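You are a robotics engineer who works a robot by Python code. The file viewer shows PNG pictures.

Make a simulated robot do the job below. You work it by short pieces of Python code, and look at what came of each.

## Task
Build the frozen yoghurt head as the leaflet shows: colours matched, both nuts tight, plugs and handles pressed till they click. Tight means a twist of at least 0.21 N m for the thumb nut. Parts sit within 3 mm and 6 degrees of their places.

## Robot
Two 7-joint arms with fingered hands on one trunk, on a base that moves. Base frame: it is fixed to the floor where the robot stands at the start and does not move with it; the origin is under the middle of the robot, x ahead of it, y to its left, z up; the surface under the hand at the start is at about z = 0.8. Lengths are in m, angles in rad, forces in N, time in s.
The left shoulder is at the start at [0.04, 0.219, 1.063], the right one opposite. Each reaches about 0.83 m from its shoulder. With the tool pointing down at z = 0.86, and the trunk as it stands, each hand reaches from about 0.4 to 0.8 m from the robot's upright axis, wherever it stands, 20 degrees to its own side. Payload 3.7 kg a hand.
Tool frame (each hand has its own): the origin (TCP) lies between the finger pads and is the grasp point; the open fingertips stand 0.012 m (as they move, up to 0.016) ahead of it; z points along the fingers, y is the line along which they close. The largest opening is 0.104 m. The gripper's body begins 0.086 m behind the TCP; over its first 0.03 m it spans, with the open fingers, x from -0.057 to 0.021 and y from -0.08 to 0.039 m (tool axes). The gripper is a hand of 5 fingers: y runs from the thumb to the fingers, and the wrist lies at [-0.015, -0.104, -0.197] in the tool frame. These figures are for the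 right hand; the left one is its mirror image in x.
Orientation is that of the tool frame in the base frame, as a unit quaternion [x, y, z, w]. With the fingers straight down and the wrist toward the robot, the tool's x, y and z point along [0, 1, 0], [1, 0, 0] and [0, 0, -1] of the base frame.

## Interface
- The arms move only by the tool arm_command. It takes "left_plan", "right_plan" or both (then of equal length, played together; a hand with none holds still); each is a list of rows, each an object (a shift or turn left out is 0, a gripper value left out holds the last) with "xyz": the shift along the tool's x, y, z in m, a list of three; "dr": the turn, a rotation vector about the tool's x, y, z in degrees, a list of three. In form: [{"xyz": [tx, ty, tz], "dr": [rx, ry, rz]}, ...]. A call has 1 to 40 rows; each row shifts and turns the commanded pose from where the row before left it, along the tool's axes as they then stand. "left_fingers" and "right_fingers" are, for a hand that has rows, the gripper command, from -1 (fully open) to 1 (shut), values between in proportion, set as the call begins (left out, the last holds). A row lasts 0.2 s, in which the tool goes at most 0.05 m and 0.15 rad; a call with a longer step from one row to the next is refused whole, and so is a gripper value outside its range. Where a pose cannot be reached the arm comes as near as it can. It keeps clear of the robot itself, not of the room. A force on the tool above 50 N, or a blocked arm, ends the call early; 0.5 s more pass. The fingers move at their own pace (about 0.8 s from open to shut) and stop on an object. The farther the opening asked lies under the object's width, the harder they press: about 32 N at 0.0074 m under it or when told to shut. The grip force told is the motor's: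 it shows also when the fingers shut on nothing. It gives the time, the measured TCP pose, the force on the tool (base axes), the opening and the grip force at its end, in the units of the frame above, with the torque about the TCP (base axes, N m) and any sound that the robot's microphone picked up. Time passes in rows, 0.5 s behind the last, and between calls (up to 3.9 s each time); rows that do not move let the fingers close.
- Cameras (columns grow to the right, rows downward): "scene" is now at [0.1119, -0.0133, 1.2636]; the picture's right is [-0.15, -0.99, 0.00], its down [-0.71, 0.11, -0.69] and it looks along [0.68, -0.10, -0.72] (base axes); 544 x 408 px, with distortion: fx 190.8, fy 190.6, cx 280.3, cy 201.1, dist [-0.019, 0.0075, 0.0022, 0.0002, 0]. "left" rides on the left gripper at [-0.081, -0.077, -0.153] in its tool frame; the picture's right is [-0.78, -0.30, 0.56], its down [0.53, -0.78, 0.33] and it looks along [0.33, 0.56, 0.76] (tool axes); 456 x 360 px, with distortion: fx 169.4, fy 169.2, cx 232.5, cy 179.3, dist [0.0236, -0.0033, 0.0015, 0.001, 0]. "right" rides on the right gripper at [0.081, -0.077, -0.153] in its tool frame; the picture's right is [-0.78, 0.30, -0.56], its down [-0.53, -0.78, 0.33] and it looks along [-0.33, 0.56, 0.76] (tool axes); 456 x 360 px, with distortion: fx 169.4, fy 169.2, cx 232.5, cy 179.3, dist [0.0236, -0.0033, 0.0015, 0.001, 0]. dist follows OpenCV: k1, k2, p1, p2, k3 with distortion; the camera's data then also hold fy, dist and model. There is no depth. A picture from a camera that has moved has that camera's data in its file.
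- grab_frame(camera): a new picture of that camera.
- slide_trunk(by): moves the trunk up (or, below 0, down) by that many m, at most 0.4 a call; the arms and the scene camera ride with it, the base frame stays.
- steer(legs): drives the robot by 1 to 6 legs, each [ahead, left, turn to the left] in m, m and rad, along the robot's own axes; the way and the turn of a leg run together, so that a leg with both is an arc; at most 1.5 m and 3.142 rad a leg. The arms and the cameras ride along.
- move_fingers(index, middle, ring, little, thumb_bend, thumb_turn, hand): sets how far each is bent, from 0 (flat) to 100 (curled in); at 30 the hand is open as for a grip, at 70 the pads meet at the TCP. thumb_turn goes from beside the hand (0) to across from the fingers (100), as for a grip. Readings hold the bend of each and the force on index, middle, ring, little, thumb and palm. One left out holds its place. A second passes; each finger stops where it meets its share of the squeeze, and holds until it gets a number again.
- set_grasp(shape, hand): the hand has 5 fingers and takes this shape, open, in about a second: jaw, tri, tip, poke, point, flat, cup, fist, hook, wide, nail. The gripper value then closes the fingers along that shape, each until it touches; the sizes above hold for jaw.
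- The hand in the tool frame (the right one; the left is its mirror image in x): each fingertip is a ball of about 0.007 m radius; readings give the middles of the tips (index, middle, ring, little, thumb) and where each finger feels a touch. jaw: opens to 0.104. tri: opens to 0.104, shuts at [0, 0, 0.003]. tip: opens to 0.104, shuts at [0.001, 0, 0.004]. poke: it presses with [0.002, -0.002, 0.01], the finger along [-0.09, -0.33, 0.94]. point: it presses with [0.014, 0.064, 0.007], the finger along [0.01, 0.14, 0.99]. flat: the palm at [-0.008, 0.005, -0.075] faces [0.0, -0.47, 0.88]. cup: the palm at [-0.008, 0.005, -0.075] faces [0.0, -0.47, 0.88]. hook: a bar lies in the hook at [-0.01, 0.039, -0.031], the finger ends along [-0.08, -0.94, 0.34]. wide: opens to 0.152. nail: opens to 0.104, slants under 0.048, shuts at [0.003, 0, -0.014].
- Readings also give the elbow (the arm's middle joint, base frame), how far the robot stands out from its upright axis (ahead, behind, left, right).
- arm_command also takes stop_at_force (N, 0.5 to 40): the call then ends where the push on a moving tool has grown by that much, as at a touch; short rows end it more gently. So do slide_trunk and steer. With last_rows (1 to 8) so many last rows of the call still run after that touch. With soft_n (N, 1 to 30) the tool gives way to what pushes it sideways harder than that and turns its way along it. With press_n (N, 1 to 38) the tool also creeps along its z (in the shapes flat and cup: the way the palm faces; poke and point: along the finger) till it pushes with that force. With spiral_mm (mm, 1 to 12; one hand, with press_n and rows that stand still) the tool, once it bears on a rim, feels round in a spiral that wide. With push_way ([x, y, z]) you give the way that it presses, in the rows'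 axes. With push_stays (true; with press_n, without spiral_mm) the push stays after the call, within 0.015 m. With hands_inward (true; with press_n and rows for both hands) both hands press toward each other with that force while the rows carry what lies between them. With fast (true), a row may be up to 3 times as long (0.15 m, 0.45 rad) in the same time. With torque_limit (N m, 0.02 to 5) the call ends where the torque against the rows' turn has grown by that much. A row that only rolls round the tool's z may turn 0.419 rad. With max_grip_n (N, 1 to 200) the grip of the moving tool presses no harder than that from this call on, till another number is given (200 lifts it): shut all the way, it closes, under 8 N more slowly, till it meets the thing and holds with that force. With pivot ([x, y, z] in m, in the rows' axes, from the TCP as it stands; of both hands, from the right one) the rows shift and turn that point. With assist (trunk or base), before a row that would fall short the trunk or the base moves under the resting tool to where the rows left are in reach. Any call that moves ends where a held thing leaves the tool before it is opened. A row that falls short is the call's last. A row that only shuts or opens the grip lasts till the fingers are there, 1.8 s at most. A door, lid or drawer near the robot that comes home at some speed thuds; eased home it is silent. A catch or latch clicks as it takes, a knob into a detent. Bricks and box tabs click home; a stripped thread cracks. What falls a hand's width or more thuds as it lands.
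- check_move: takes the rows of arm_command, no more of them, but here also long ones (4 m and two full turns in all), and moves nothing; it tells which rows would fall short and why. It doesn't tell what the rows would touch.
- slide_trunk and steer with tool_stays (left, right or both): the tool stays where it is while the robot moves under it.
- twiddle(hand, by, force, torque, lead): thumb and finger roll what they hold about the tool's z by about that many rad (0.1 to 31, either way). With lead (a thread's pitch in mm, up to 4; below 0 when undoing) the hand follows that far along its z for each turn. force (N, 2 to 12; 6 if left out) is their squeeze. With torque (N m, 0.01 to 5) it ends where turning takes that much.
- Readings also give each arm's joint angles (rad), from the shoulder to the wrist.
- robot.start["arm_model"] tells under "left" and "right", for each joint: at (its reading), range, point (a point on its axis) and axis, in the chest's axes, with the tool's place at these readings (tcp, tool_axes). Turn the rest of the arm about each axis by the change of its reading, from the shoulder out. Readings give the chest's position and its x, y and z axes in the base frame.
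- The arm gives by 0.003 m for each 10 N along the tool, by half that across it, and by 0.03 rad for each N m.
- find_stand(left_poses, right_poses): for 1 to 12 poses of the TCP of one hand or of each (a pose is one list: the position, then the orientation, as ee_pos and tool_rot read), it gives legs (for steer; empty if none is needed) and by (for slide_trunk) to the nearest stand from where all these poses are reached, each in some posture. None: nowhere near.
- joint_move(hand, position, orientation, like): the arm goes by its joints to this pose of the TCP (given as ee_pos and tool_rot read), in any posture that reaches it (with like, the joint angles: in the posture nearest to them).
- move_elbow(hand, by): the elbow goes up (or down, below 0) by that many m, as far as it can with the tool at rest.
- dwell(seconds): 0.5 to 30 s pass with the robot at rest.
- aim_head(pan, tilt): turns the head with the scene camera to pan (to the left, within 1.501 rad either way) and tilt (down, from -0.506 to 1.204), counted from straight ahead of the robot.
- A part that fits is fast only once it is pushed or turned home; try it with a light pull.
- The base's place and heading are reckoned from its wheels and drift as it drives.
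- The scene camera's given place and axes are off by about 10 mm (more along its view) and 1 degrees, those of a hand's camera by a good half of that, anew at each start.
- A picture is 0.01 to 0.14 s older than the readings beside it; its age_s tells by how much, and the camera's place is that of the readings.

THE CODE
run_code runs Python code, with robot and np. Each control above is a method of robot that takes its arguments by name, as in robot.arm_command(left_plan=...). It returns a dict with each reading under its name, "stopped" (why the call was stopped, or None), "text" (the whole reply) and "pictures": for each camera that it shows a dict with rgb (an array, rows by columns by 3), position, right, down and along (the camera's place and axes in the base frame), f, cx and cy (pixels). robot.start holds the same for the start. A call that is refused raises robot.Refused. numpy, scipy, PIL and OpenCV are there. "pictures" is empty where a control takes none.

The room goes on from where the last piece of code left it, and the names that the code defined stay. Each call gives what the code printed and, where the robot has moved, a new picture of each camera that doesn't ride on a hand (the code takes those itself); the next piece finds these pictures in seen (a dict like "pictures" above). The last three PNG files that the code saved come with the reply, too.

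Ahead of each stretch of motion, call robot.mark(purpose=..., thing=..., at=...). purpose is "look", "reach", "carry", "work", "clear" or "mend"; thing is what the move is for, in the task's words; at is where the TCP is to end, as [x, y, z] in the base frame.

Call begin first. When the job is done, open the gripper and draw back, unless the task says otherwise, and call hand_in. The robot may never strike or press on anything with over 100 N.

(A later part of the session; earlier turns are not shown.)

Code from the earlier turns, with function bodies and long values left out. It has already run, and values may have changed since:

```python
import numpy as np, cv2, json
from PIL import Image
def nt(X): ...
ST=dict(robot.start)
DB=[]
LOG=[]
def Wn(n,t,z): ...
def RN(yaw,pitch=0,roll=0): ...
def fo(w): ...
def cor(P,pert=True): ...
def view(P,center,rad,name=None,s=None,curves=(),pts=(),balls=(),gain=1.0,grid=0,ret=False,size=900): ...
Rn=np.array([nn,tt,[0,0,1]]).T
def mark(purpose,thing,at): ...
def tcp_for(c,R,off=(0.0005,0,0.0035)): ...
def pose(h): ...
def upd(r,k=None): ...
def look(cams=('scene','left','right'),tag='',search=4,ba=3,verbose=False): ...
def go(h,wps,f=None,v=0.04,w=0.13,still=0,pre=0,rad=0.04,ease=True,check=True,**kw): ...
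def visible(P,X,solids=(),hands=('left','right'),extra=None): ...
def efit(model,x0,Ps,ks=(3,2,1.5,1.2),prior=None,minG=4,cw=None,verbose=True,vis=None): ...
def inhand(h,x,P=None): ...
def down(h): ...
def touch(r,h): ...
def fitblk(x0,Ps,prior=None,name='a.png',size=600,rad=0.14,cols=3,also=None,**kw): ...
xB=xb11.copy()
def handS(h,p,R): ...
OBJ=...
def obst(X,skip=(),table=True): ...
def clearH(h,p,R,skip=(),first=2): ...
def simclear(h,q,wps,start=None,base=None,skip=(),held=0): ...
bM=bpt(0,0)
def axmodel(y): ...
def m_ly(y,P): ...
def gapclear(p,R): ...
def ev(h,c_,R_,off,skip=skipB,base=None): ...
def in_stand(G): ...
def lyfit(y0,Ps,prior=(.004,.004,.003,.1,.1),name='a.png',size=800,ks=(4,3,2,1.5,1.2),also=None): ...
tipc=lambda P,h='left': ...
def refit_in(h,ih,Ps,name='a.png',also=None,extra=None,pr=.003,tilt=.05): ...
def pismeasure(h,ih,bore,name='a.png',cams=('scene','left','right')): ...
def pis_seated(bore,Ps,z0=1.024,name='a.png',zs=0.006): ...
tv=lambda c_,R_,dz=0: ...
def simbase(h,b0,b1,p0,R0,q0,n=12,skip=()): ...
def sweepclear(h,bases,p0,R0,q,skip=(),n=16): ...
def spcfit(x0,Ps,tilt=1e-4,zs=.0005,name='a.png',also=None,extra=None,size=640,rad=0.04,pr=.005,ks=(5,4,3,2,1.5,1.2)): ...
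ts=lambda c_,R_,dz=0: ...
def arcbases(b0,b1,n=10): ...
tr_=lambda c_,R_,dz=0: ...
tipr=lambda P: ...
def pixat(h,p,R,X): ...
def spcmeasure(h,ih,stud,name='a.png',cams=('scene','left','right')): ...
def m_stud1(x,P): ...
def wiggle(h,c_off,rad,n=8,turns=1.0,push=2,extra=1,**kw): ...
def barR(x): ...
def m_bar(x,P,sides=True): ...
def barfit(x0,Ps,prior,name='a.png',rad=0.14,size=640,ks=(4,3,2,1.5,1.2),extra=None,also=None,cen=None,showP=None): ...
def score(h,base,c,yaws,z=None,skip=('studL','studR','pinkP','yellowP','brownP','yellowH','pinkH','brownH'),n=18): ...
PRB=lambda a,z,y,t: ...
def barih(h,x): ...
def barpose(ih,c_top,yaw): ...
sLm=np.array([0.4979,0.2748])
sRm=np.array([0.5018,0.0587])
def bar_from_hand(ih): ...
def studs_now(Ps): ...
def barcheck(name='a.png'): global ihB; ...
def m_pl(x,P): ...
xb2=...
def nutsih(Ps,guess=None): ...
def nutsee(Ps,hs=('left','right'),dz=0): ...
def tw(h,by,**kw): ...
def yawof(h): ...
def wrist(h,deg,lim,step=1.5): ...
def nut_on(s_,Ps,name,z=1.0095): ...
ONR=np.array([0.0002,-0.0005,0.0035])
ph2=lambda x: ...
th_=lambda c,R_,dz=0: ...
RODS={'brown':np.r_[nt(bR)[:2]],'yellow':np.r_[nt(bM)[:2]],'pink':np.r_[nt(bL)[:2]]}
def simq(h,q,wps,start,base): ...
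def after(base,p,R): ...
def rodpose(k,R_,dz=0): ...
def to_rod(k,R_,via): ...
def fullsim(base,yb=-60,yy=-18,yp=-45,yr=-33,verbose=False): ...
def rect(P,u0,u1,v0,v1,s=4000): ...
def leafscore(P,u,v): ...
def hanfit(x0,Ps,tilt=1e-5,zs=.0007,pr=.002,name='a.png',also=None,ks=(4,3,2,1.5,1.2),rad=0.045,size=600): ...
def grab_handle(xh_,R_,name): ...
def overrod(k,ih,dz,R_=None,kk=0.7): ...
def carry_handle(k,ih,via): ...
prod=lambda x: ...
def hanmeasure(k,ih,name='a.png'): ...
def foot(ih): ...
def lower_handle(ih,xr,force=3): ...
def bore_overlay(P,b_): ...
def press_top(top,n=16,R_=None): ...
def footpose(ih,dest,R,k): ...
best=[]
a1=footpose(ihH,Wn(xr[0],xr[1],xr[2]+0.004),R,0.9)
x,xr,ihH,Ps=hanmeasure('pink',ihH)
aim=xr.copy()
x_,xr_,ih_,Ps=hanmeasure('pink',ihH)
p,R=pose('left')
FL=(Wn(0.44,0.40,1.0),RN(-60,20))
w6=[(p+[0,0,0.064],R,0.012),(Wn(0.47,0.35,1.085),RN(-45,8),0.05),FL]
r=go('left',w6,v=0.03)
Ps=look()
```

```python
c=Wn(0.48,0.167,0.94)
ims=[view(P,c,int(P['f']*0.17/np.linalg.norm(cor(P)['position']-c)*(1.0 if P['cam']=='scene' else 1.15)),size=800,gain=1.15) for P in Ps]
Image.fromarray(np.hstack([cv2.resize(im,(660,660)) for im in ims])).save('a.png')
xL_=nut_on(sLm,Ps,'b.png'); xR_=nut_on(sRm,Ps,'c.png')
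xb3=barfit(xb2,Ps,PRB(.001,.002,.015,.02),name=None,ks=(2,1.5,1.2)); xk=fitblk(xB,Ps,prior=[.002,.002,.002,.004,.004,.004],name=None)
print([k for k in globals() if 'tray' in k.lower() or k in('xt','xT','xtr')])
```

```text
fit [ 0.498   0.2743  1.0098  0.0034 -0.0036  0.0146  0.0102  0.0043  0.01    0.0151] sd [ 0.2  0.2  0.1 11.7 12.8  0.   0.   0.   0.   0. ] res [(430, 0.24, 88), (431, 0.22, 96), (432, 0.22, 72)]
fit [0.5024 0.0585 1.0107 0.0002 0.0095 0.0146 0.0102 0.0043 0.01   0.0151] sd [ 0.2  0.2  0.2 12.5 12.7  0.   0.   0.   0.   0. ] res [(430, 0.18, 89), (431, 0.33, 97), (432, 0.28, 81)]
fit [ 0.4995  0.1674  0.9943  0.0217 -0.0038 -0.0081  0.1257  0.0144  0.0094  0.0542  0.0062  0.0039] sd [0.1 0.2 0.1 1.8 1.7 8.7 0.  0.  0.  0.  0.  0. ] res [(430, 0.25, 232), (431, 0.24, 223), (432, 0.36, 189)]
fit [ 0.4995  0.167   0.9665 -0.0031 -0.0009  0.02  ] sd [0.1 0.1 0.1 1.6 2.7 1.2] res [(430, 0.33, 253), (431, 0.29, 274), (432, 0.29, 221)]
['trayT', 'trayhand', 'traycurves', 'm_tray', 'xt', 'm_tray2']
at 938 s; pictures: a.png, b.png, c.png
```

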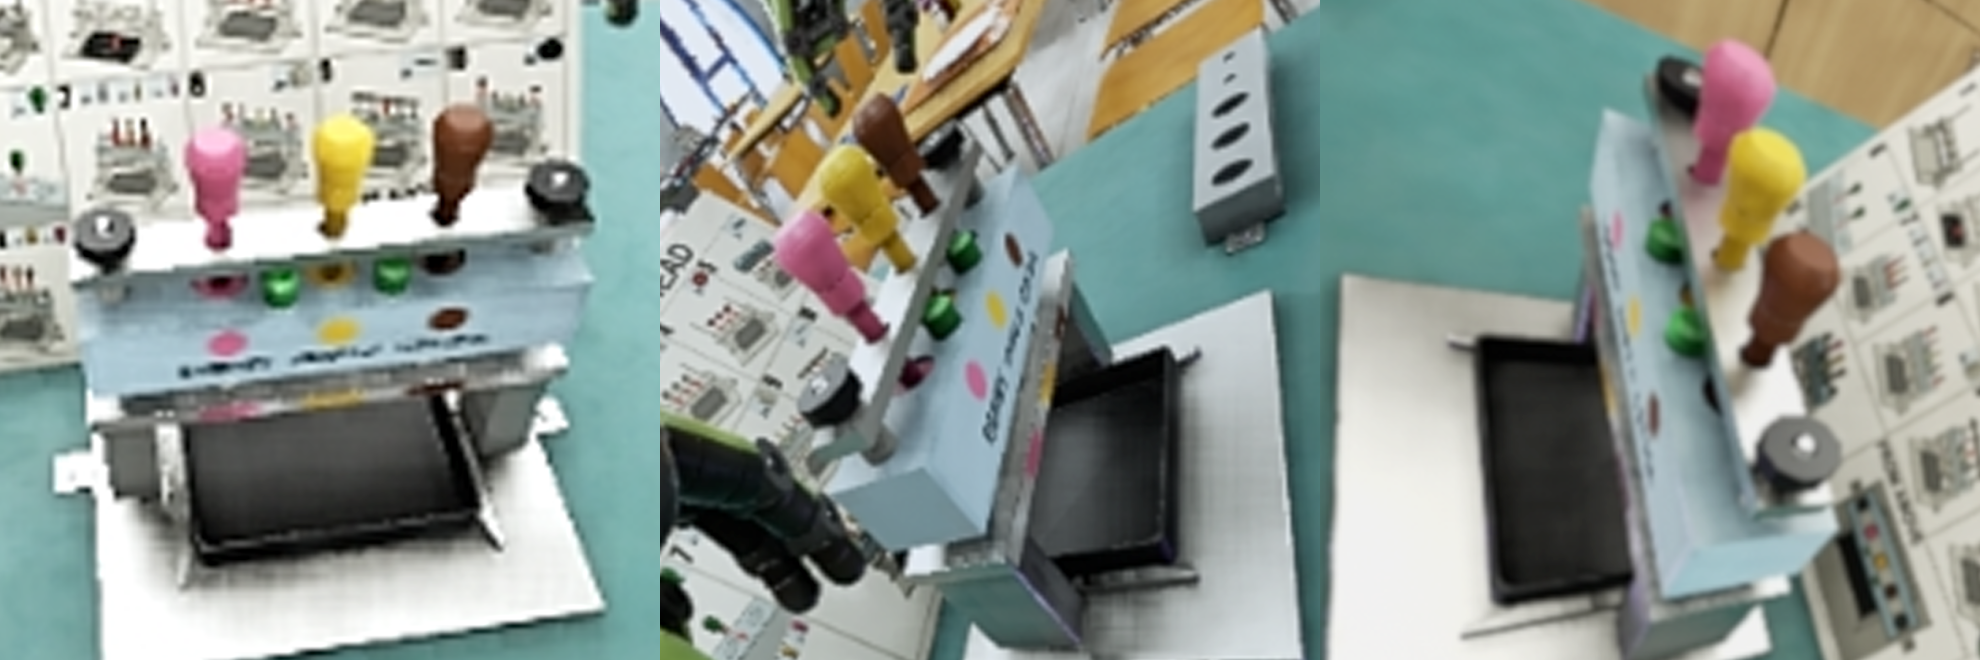

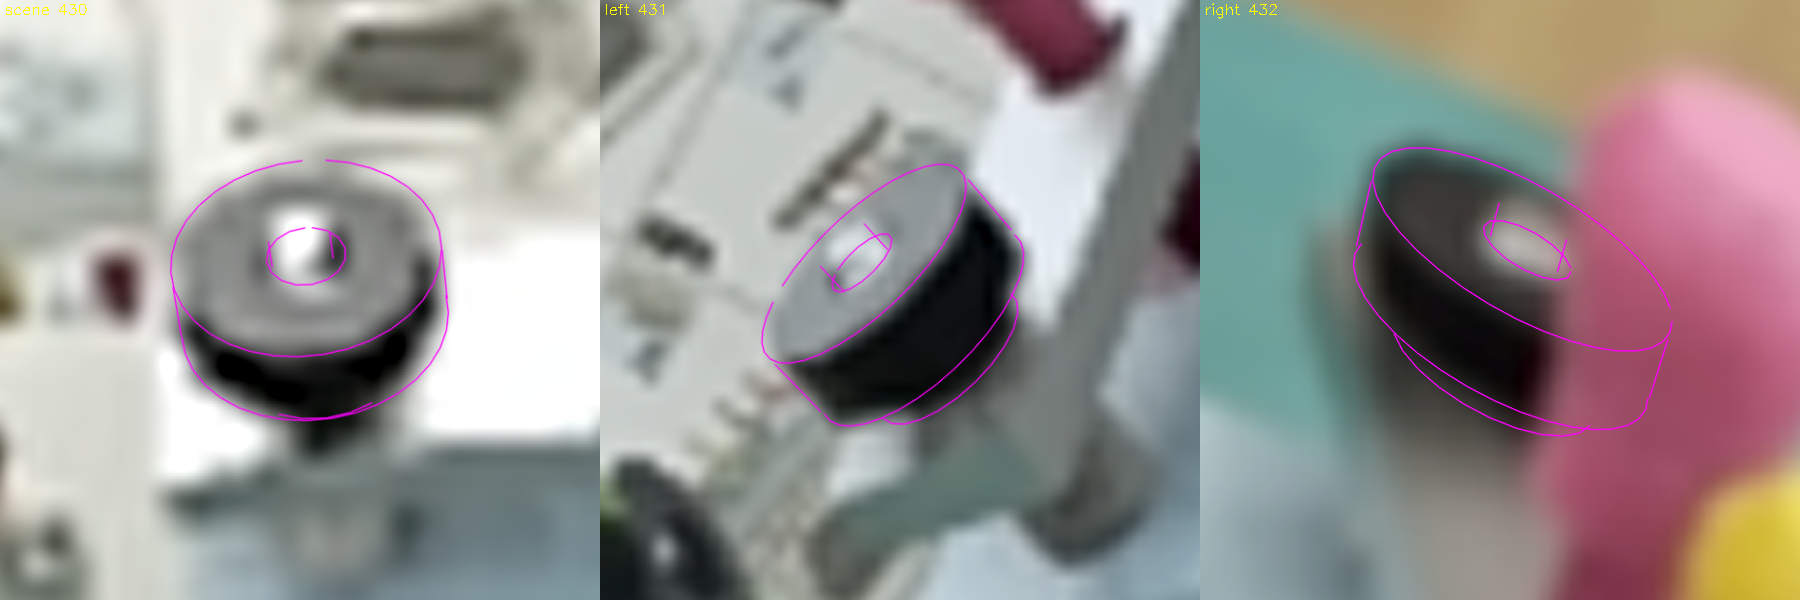

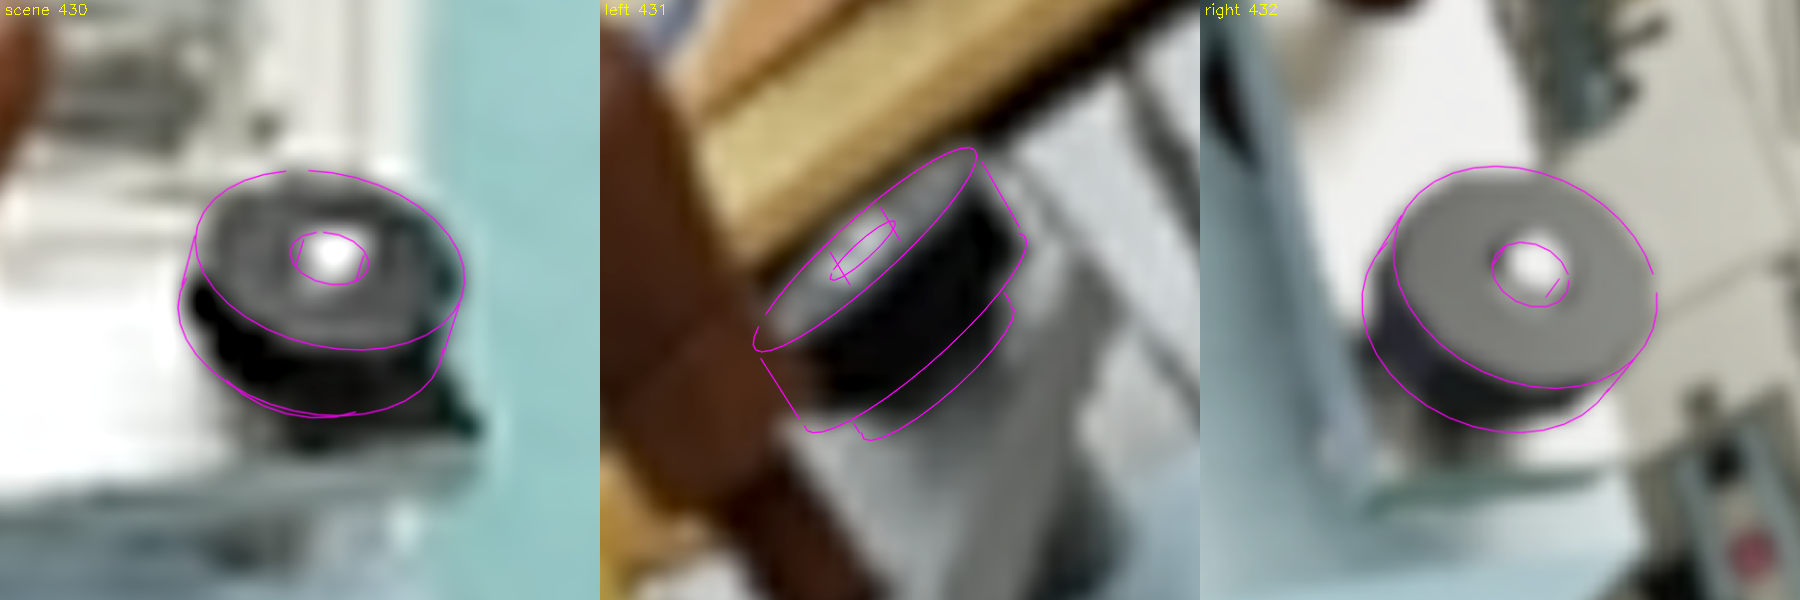

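```python
def seqfit(ids):
    for i in ids:
        P=DB[i]
        xb_=efit(m_bar,xb2,[P],prior=[1e-5,1e-5,.002,1e-5,.02,1e-5]+[1e-6]*6,vis=lambda x,P,X:visible(P,X,[]),ks=(2,1.5,1.2),verbose=False)
        xk_=fitblk(xB,[P],prior=[1e-5,1e-5,.002,.01,1e-5,1e-5],name=None,verbose=False)
        print(i,P['cam'],'bar L,R %.4f %.4f'%(xb_[2]+xb_[4]*0.108,xb_[2]-xb_[4]*0.108),' blk L,R %.4f %.4f'%(xk_[2]+xk_[3]*0.108,xk_[2]-xk_[3]*0.108))
seqfit([353,356,359,362,365,368,371]); print(); seqfit([352,355,358,361,364,370,373,376]); print(); seqfit([336,339,345,351,360,363,366,369,372,375])
def pair(i,j,c,rad,name):
    a=view(DB[i],c,rad,size=600); Pj=dict(DB[j]); b=view(DB[j],c,rad,size=600)
    d=np.clip(128+2*(b.astype(float)-a),0,255).astype(np.uint8); Image.fromarray(np.hstack([a,b,d])).save(name)
pair(362,371,Wn(0.5,0.11,0.97),75,'a.png'); pair(370,376,Wn(0.5,0.15,0.98),75,'b.png')
```

```text
353 right bar L,R 0.9951 0.9959  blk L,R 0.9673 0.9659
356 right bar L,R 0.9948 0.9949  blk L,R 0.9665 0.9651
359 right bar L,R 0.9952 0.9955  blk L,R 0.9669 0.9654
362 right bar L,R 0.9951 0.9952  blk L,R 0.9668 0.9654
365 right bar L,R 0.9949 0.9953  blk L,R 0.9668 0.9654
368 right bar L,R 0.9925 0.9956  blk L,R 0.9668 0.9670
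371 right bar L,R 0.9923 0.9958  blk L,R 0.9667 0.9674

352 left bar L,R 0.9944 0.9943  blk L,R 0.9656 0.9654
355 left bar L,R 0.9942 0.9946  blk L,R 0.9659 0.9649
358 left bar L,R 0.9942 0.9944  blk L,R 0.9665 0.9649
361 left bar L,R 0.9940 0.9940  blk L,R 0.9663 0.9651
364 left bar L,R 0.9935 0.9944  blk L,R 0.9654 0.9651
370 left bar L,R 0.9908 0.9949  blk L,R 0.9658 0.9678
373 left bar L,R 0.9912 0.9932  blk L,R 0.9639 0.9654
376 left bar L,R 0.9914 0.9942  blk L,R 0.9643 0.9656

336 scene bar L,R 0.9948 0.9946  blk L,R 0.9671 0.9661
339 scene bar L,R 0.9945 0.9949  blk L,R 0.9667 0.9661
345 scene bar L,R 0.9946 0.9950  blk L,R 0.9668 0.9659
351 scene bar L,R 0.9946 0.9945  blk L,R 0.9667 0.9659
360 scene bar L,R 0.9947 0.9947  blk L,R 0.9669 0.9659
363 scene bar L,R 0.9944 0.9947  blk L,R 0.9665 0.9661
366 scene bar L,R 0.9937 0.9952  blk L,R 0.9665 0.9676
369 scene bar L,R 0.9931 0.9956  blk L,R 0.9667 0.9682
372 scene bar L,R 0.9930 0.9937  blk L,R 0.9660 0.9650
375 scene bar L,R 0.9930 0.9947  blk L,R 0.9660 0.9657
at 938 s; pictures: a.png, b.png
```

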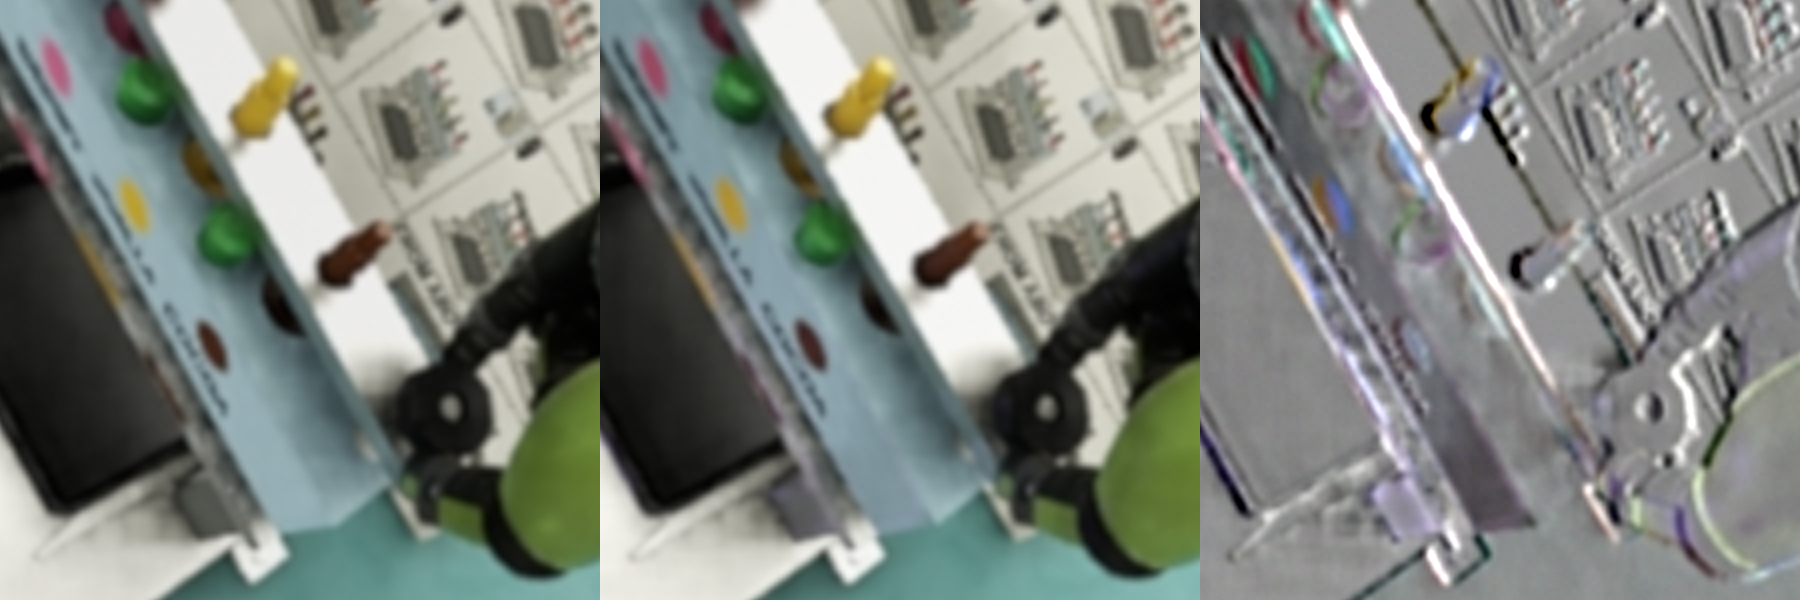

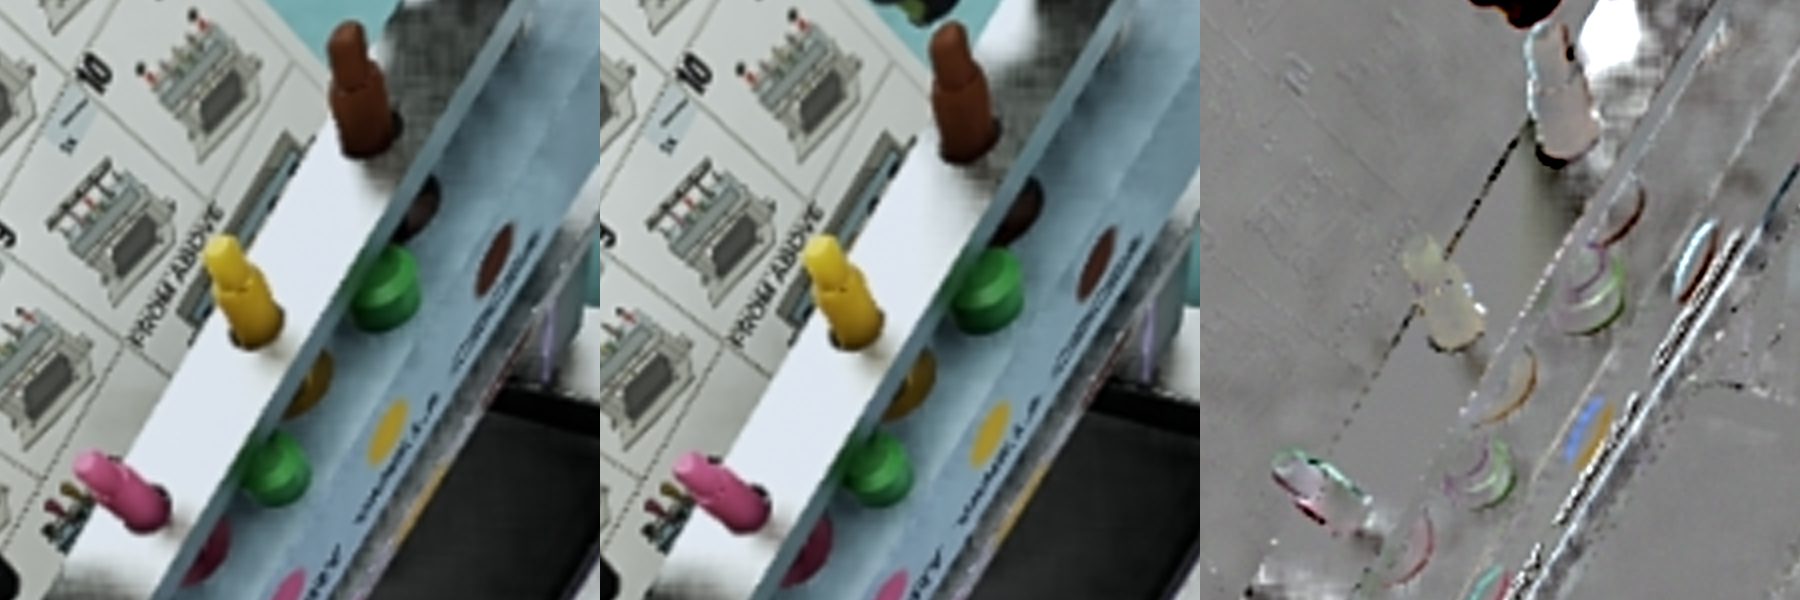

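```python
OBJ['brownP']=(0.5005,0.1115,0.014,1.058)
cR=Wn(0.5021,0.0585,1.0050); p,R=pose('right'); qr=np.array(ST['right_joint angles'])
for yaw in(40,30,20,0,-20,-35):
    R_=RN(yaw); X,r_=handS('right',tcp_for(cR,R_,ONR),R_); X2=X.copy(); X2[[0,2,3]]+=R_[:,1]*np.array([0.016,0.014,0.008])[:,None]; X2[[1,4,5]]-=R_[:,1]*np.array([0.016,0.012,0.006])[:,None]
    print(yaw,[(int((obst(Y)['brownP']-r_).argmin()),round(float((obst(Y)['brownP']-r_).min()),3)) for Y in (X,X2)])
R_=RN(28); wr=[(tcp_for(cR+Rn@np.array([0.002,-0.008,0.032]),R_,ONR),R_,0.012),(tcp_for(cR+[0,0,0.018],R_,ONR),R_)]
simclear('right',qr,wr+[(tcp_for(cR,R_,ONR),R_),(tcp_for(cR,RN(-35),ONR),RN(-35))],skip=('studR',))
```

```text
40 [(3, 0.016), (3, 0.018)]
30 [(3, 0.023), (0, 0.025)]
20 [(2, 0.028), (0, 0.03)]
0 [(9, 0.028), (9, 0.028)]
-20 [(5, 0.023), (9, 0.024)]
-35 [(5, 0.012), (5, 0.014)]
  j2max 1.30 err 0.000 marg j4 0.30 hand brownP 0.012 arm brownP 0.117 end [1.91, 0.83, -1.8, 2.14, 1.17, -1.7, 1.92]
at 938 s; pictures: none, as the robot has not moved
```

```python
mark('reach','right thumb nut',tcp_for(cR,R_,ONR))
r=go('right',wr,v=0.02)
Ps=look(); xR_=nut_on(sRm,Ps,'a.png',z=1.0105); print(inhand('right',xR_))
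cR=Wn(xR_[0],xR_[1],xR_[2]-0.0055)
r=go('right',[(tcp_for(cR+[0,0,0.009],R_,ONR),R_,0.002),(tcp_for(cR,R_,ONR),R_)],f=fo(0.040),v=0.006)
Ps=look(); xR_=nut_on(sRm,Ps,'a.png',z=1.0105); print(inhand('right',xR_))
```

```text
t=940.2 stopped: None | 
  right nt [0.5028 0.0581 1.0267] F [-0.3, -0.3, -0.3] M [0.0, 0.01, 0.01] w 0.0445 gf 0.1 ff [0.1, 0.0, 0.0, 0.0, 0.1, 0.0]
   err mm [ 0.4 -0.9  0.4] deg [-0.3  0.1  0. ] q [ 1.89  1.16 -1.71  2.12  1.42 -1.08  0.58]
imgs [('scene', 433, 94), ('left', 434, 44), ('right', 435, 83)] [('l', [0.4402, 0.3994, 0.9981]), ('r', [0.5026, 0.0579, 1.0269])]
fit [0.5024 0.0582 1.0106 0.007  0.0029 0.0146 0.0102 0.0043 0.01   0.0151] sd [ 0.2  0.2  0.2 13.  13.   0.   0.   0.   0.   0. ] res [(433, 0.18, 91), (434, 0.29, 102), (435, 0.31, 73)]
(array([ 0.0004, -0.0001,  0.0163]), array([-0.012 , -0.0025, -0.9999]))
t=941.7 stopped: None | 
  right nt [0.5025 0.0589 1.0089] F [0.1, 0.2, 1.6] M [-0.02, 0.03, -0.02] w 0.04 gf 0.1 ff [0.0, 0.0, 0.1, 0.0, 0.0, 0.1]
   err mm [-0.8  1.4  0.5] deg [ 0.2 -0.2  0.1] q [ 1.88  1.17 -1.76  2.13  1.37 -1.02  0.6 ]
imgs [('scene', 436, 99), ('left', 437, 45), ('right', 438, 75)] [('l', [0.4403, 0.3995, 0.998]), ('r', [0.5023, 0.0592, 1.008])]
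fit [0.5019 0.0586 1.0106 0.0067 0.0081 0.0146 0.0102 0.0043 0.01   0.0151] sd [ 0.2  0.2  0.2 13.3 13.6  0.   0.   0.   0.   0. ] res [(436, 0.19, 88), (437, 0.4, 101), (438, 0.5, 75)]
(array([-0.0003, -0.0006, -0.0026]), array([-0.0069,  0.0065, -1.    ]))
at 942 s; pictures: scene, a.png
```

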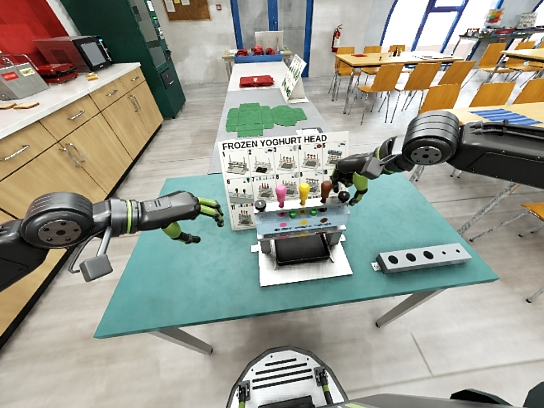

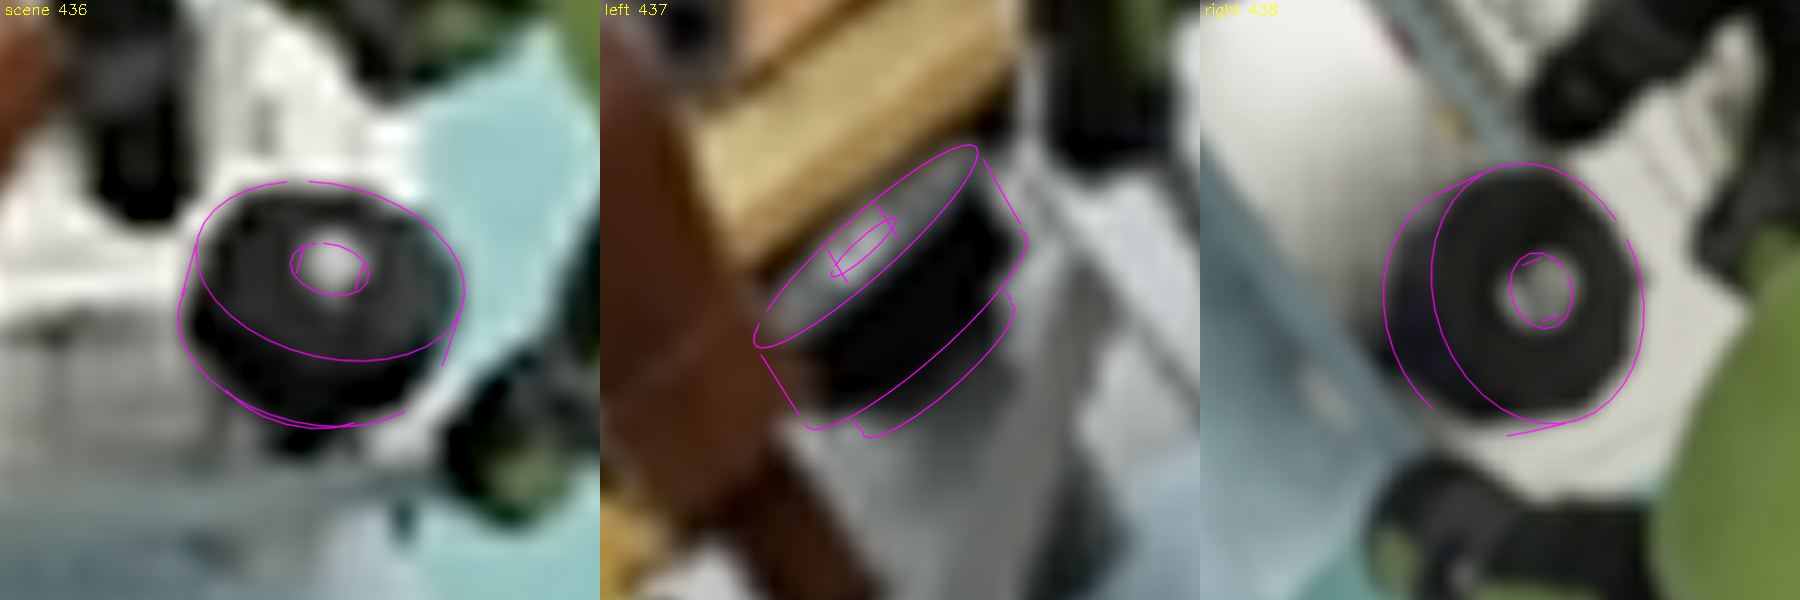

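```python
import inspect
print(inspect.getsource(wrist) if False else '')
p,R=pose('right'); print(nt(p), yawof('right'))
print(ST['right_joint angles'])
print({k:v for k,v in ST.items() if 'right' in k and ('open' in k or 'force' in k or 'torque' in k)})
```

```text
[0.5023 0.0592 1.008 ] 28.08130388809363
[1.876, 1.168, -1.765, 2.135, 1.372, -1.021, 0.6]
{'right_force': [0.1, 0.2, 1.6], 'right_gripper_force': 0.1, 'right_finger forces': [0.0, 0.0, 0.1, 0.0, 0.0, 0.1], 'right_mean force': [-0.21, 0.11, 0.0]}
at 942 s; pictures: none, as the robot has not moved
```

```python
p,R=pose('right')
mark('work','right thumb nut',p)
r=go('right',[],f=1,still=5,max_grip_n=200)
print(r['text'][-900:])
```

```text
t=943.8 stopped: None | 
  right nt [0.5021 0.0593 1.0084] F [-1.0, -0.2, 0.2] M [-0.01, -0.02, 0.07] w 0.0218 gf 32.0 ff [28.5, 0.0, 0.0, 0.0, 29.7, 0.0]
[-0.01, -0.02, 0.07]
right_grip_width: 0.0218
right_gripper_force: 32.0
right_shape: tip
right_bend: [62.0, 100.0, 100.0, 100.0, 62.0, 100.0]
right_finger forces: [28.5, 0.0, 0.0, 0.0, 29.7, 0.0]
right_fingertips: [[0.0009, 0.0182, 0.0038], [-0.0078, -0.003, -0.0583], [-0.0255, -0.0061, -0.065], [-0.0366, -0.0052, -0.0702], [0.0013, -0.0192, 0.0022]]
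right_touch: [[0.0001, 0.0144, 0.004], -, -, -, [0.0002, -0.0149, 0.0017]]
right_joint angles: [1.874, 1.168, -1.765, 2.135, 1.372, -1.019, 0.599]
right_elbow: [0.1653, -0.2862, 1.1979]
right joints allow a turn about the tool's z of: [2.443, -3.316]
trunk travel left (down, up): [-0.397, 0.074]
robot x, y, heading: [0.0928, 0.2388, -0.196]
stands out: [0.502, 0.345, 0.579, 0.572]
chest position: [0.0937, 0.2397, 1.1611]
chest axes: [[0.9802, -0.1978, -0.0012], [0.1978, 0.9802, 0.0002], [0.0011, -0.0004, 1.0]]
head pan, tilt: [-0.148, 0.805]
at 944 s; pictures: scene
```

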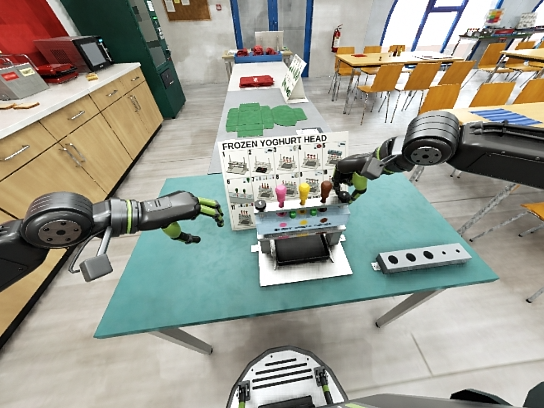

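```python
r=wrist('right',45,0.28)
print(yawof('right'))
r2=robot.dwell(seconds=1.0); upd(r2)
print(r2['text'][:700])
```

```text
t=948.1 stopped: stopped in row 16 (right hand): the held thing left the tool; the commanded pose is now the measured one | 
  right nt [0.5117 0.0648 1.0088] F [13.6, 2.9, -4.5] M [0.0, -0.01, 0.04] w 0.0125 gf 32.4 ff [23.5, 0.0, 0.1, 0.0, 0.0, 0.1]
  turned 20.8 ['right_touch: [[0.0014, 0.0068, -0.0009], -, -, -, -]'] [[0.0021, 0.0079, 0.0013], [0.0111, 0.0131, -0.0086]] None
7.3412480593545775
time: 949.5
left_ee_pos: [0.512, 0.2847, 0.9977]
left_tool_rot: [0.974, 0.142, 0.026, 0.173]
left_force: [0.1, -0.8, -0.4]
left_mean force: [0.11, 0.02, 0.15]
left_moment: [-0.01, 0.01, -0.03]
left_grip_width: 0.0482
left_gripper_force: 0.0
left_shape: tri
left_bend: [52.0, 51.0, 95.0, 97.0, 51.0, 100.0]
left_finger forces: [0.0, 0.0, 0.0, 0.1, 0.1, 0.0]
left_fingertips: [[-0.0095, 0.0308, 0.0038], [0.0088, 0.032, 0.0036], [0.0251, -0.0076, -0.0559], [0.0361, -0.008, -0.062], [-0.0002, -0.0316, 0.0034]]
left_joint angles: [0.909, 1.173, -0.855, 2.251, 1.562, -0.801, -0.148]
left_elbow: [0.3458, 0.705, 1.0867]
right_ee_pos: [0.5027, -0.0577, 1.0092]
right_tool_rot: [0.744, 0.668, 0.008, 0.004
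at 950 s; pictures: scene
```

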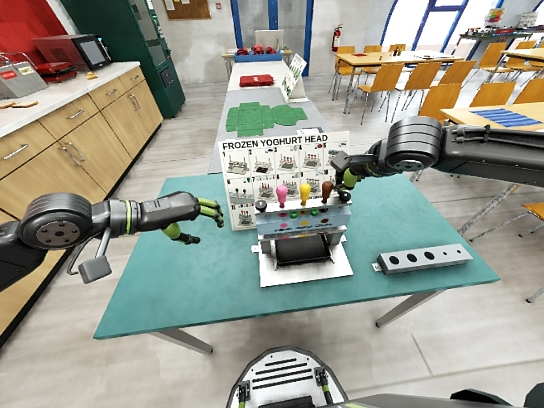

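```python
print(r['text'])
print(r2['text'][700:])
g=robot.grab_frame(camera='right')
from PIL import Image
Image.fromarray(g['pictures']['right']['rgb']).resize((1368,1080),Image.LANCZOS).save('r.png')
```

```text
time: 948.1
left_ee_pos: [0.5118, 0.2845, 0.9978]
left_tool_rot: [0.974, 0.141, 0.026, 0.173]
left_force: [-0.6, -0.1, -0.6]
left_moment: [-0.03, 0.0, 0.02]
left_grip_width: 0.0482
left_gripper_force: 0.1
left_shape: tri
left_bend: [52.0, 51.0, 95.0, 97.0, 51.0, 100.0]
left_finger forces: [0.1, 0.0, 0.1, 0.0, 0.0, 0.0]
left_fingertips: [[-0.0095, 0.0308, 0.0038], [0.0088, 0.032, 0.0036], [0.0251, -0.0076, -0.0559], [0.0361, -0.008, -0.062], [-0.0002, -0.0316, 0.0034]]
left_joint angles: [0.909, 1.175, -0.855, 2.251, 1.56, -0.801, -0.148]
left_elbow: [0.3436, 0.7049, 1.0863]
right_ee_pos: [0.5028, -0.0579, 1.0088]
right_tool_rot: [0.744, 0.668, 0.007, 0.003]
right_force: [13.6, 2.9, -4.5]
right_moment: [0.0, -0.01, 0.04]
right_grip_width: 0.0125
right_gripper_force: 32.4
right_shape: tip
right_bend: [71.0, 100.0, 100.0, 100.0, 83.0, 100.0]
right_finger forces: [23.5, 0.0, 0.1, 0.0, 0.0, 0.1]
right_fingertips: [[0.0021, 0.0079, 0.0013], [-0.0071, -0.0018, -0.059], [-0.0255, -0.0039, -0.0662], [-0.0367, -0.005, -0.0706], [0.0111, 0.0131, -0.0086]]
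right_touch: [[0.0014, 0.0068, -0.0009], -, -, -, -]
right_joint angles: [1.869, 1.082, -1.752, 2.196, 1.148, -1.218, 1.122]
right_elbow: [0.1911, -0.2827, 1.2065]
right joints allow a turn about the tool's z of: [2.094, -3.665]
trunk travel left (down, up): [-0.398, 0.073]
robot x, y, heading: [0.0928, 0.2387, -0.196]
stands out: [0.504, 0.343, 0.581, 0.555]
chest position: [0.0977, 0.2399, 1.1617]
chest axes: [[0.9802, -0.1979, -0.0043], [0.1979, 0.9802, -0.0011], [0.0045, 0.0002, 1.0]]
head pan, tilt: [-0.148, 0.805]
stopped in row 16 (right hand): the held thing left the tool; the commanded pose is now the measured one
]
right_force: [13.7, 4.4, -4.5]
right_mean force: [13.31, 3.96, -3.91]
right_moment: [0.0, 0.0, 0.01]
right_grip_width: 0.0076
right_gripper_force: 32.2
right_shape: tip
right_bend: [71.0, 100.0, 100.0, 100.0, 79.0, 99.0]
right_finger forces: [21.7, 0.2, 0.0, 0.0, 0.1, 0.0]
right_fingertips: [[0.0011, 0.0069, 0.0018], [-0.0071, -0.0018, -0.059], [-0.0255, -0.0039, -0.0662], [-0.0367, -0.005, -0.0706], [0.0107, 0.0134, -0.0086]]
right_touch: [[0.0018, 0.0064, 0.0001], -, -, -, -]
right_joint angles: [1.869, 1.082, -1.751, 2.196, 1.148, -1.22, 1.122]
right_elbow: [0.1911, -0.2827, 1.2065]
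trunk travel left (down, up): [-0.398, 0.073]
robot x, y, heading: [0.0929, 0.2388, -0.196]
stands out: [0.503, 0.343, 0.581, 0.555]
chest position: [0.0977, 0.2401, 1.1617]
chest axes: [[0.9803, -0.1977, -0.0043], [0.1977, 0.9803, -0.0012], [0.0045, 0.0003, 1.0]]
head pan, tilt: [-0.148, 0.805]
at 952 s; pictures: r.png
```

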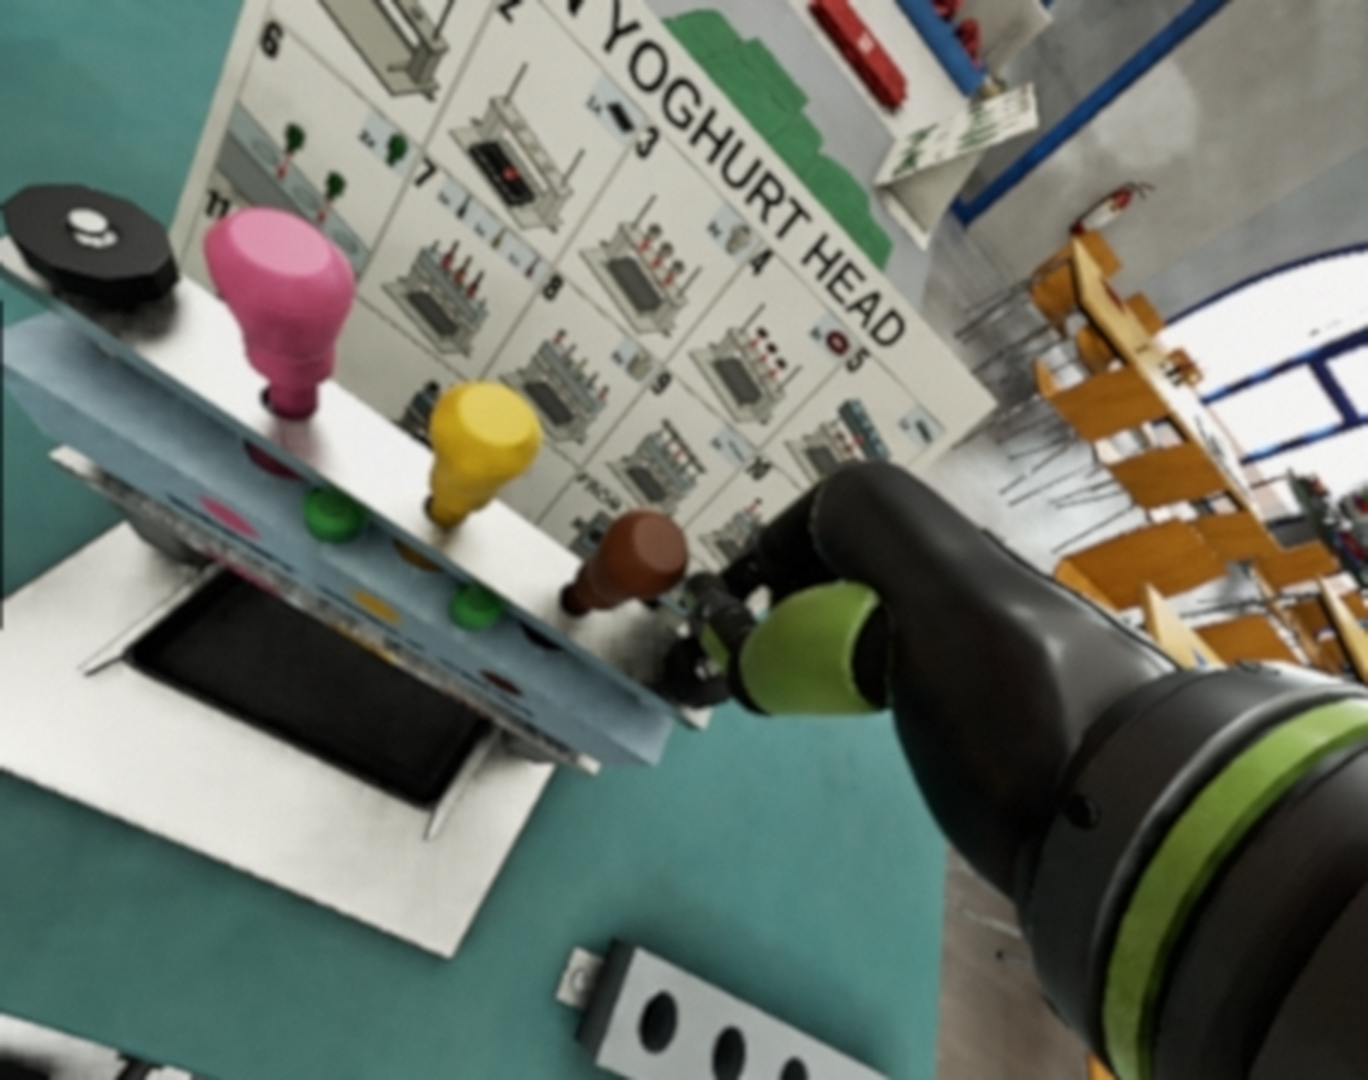

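```python
print(len(LOG), type(LOG[-1]))
x=LOG[-1]
print(x if not isinstance(x,dict) else list(x.keys())[:60])
```

```text
273 <class 'dict'>
['stopped', 'text', 'time', 'left_ee_pos', 'left_tool_rot', 'left_force', 'left_mean force', 'left_moment', 'left_grip_width', 'left_gripper_force', 'left_shape', 'left_bend', 'left_finger forces', 'left_fingertips', 'left_joint angles', 'left_elbow', 'right_ee_pos', 'right_tool_rot', 'right_force', 'right_mean force', 'right_moment', 'right_grip_width', 'right_gripper_force', 'right_shape', 'right_bend', 'right_finger forces', 'right_fingertips', 'right_touch', 'right_joint angles', 'right_elbow', 'trunk travel left (down, up)', 'robot x, y, heading', 'stands out', 'chest position', 'chest axes', 'head pan, tilt']
at 952 s; pictures: none, as the robot has not moved
```

```python
from scipy.spatial.transform import Rotation as Rot_
for i,x in enumerate(LOG):
    if 'time' not in x or x['time']<560: continue
    for h in ('right','left'):
        if h+'_ee_pos' not in x: continue
        p=nt(np.array(x[h+'_ee_pos']))
        if abs(p[0]-0.5)<0.02 and p[2]<1.03 and (abs(p[1]-0.059)<0.012 or abs(p[1]-0.275)<0.012):
            Rm=Rot_.from_quat(x[h+'_tool_rot']).as_matrix()
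            yaw=np.degrees(np.arctan2(Rm[1,1],Rm[0,1]))
            tail=x['text'].split('\n')[-1]
            print(i,x['time'],h[0],np.round(p,4),round(yaw,1),x[h+'_shape'],'w',x[h+'_grip_width'],'gf',x[h+'_gripper_force'],'F',x[h+'_force'],'M',x[h+'_moment'],'|',(x['stopped'] or '')[:70],'|',tail[:200] if not tail.startswith('head') else '')
```

```text
at 952 s; pictures: none, as the robot has not moved
```

```python
print([ (x.get('time')) for x in LOG][-120:])
print(nt(np.array(LOG[-1]['right_ee_pos'])), nt(np.array(LOG[-3]['right_ee_pos'])))
```

```text
[438.5, 443.0, 445.4, 447.4, 448.6, 451.3, 452.8, 457.0, 459.6, 460.5, 462.8, 464.1, 466.9, 468.2, 473.9, 476.4, 478.1, 481.6, 483.8, 484.9, 487.2, 488.7, 490.1, 492.6, 494.4, 495.3, 498.8, 500.8, 503.1, 504.2, 507.6, 510.6, 513.0, 515.3, 517.1, 518.7, 522.2, 524.1, 525.2, 526.9, 528.5, 530.5, 536.8, 538.6, 539.7, 542.4, 544.7, 546.3, 547.9, 548.9, 551.8, 553.0, 558.0, 559.5, 560.2, 562.5, 564.2, 565.9, 570.0, 571.5, 573.0, 574.5, 576.3, 578.3, 579.6, 604.0, 708.3, 709.4, 711.2, 716.0, 722.8, 723.7, 726.1, 811.6, 828.6, 829.7, 831.5, 838.7, 843.0, 845.2, 845.7, 847.3, 851.0, 851.9, 854.0, 868.2, 869.7, 872.4, 876.7, 879.0, 880.6, 884.5, 885.8, 888.1, 889.5, 891.4, 895.5, 896.8, 899.4, 903.6, 905.4, 906.8, 908.0, 909.7, 913.2, 915.0, 919.3, 920.9, 923.3, 926.8, 928.7, 930.1, 933.7, 935.2, 938.3, 940.2, 941.7, 943.8, 948.1, 949.5]
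[0.4959 0.1005 1.0092] [0.4868 0.0942 1.0087]
at 952 s; pictures: none, as the robot has not moved
```

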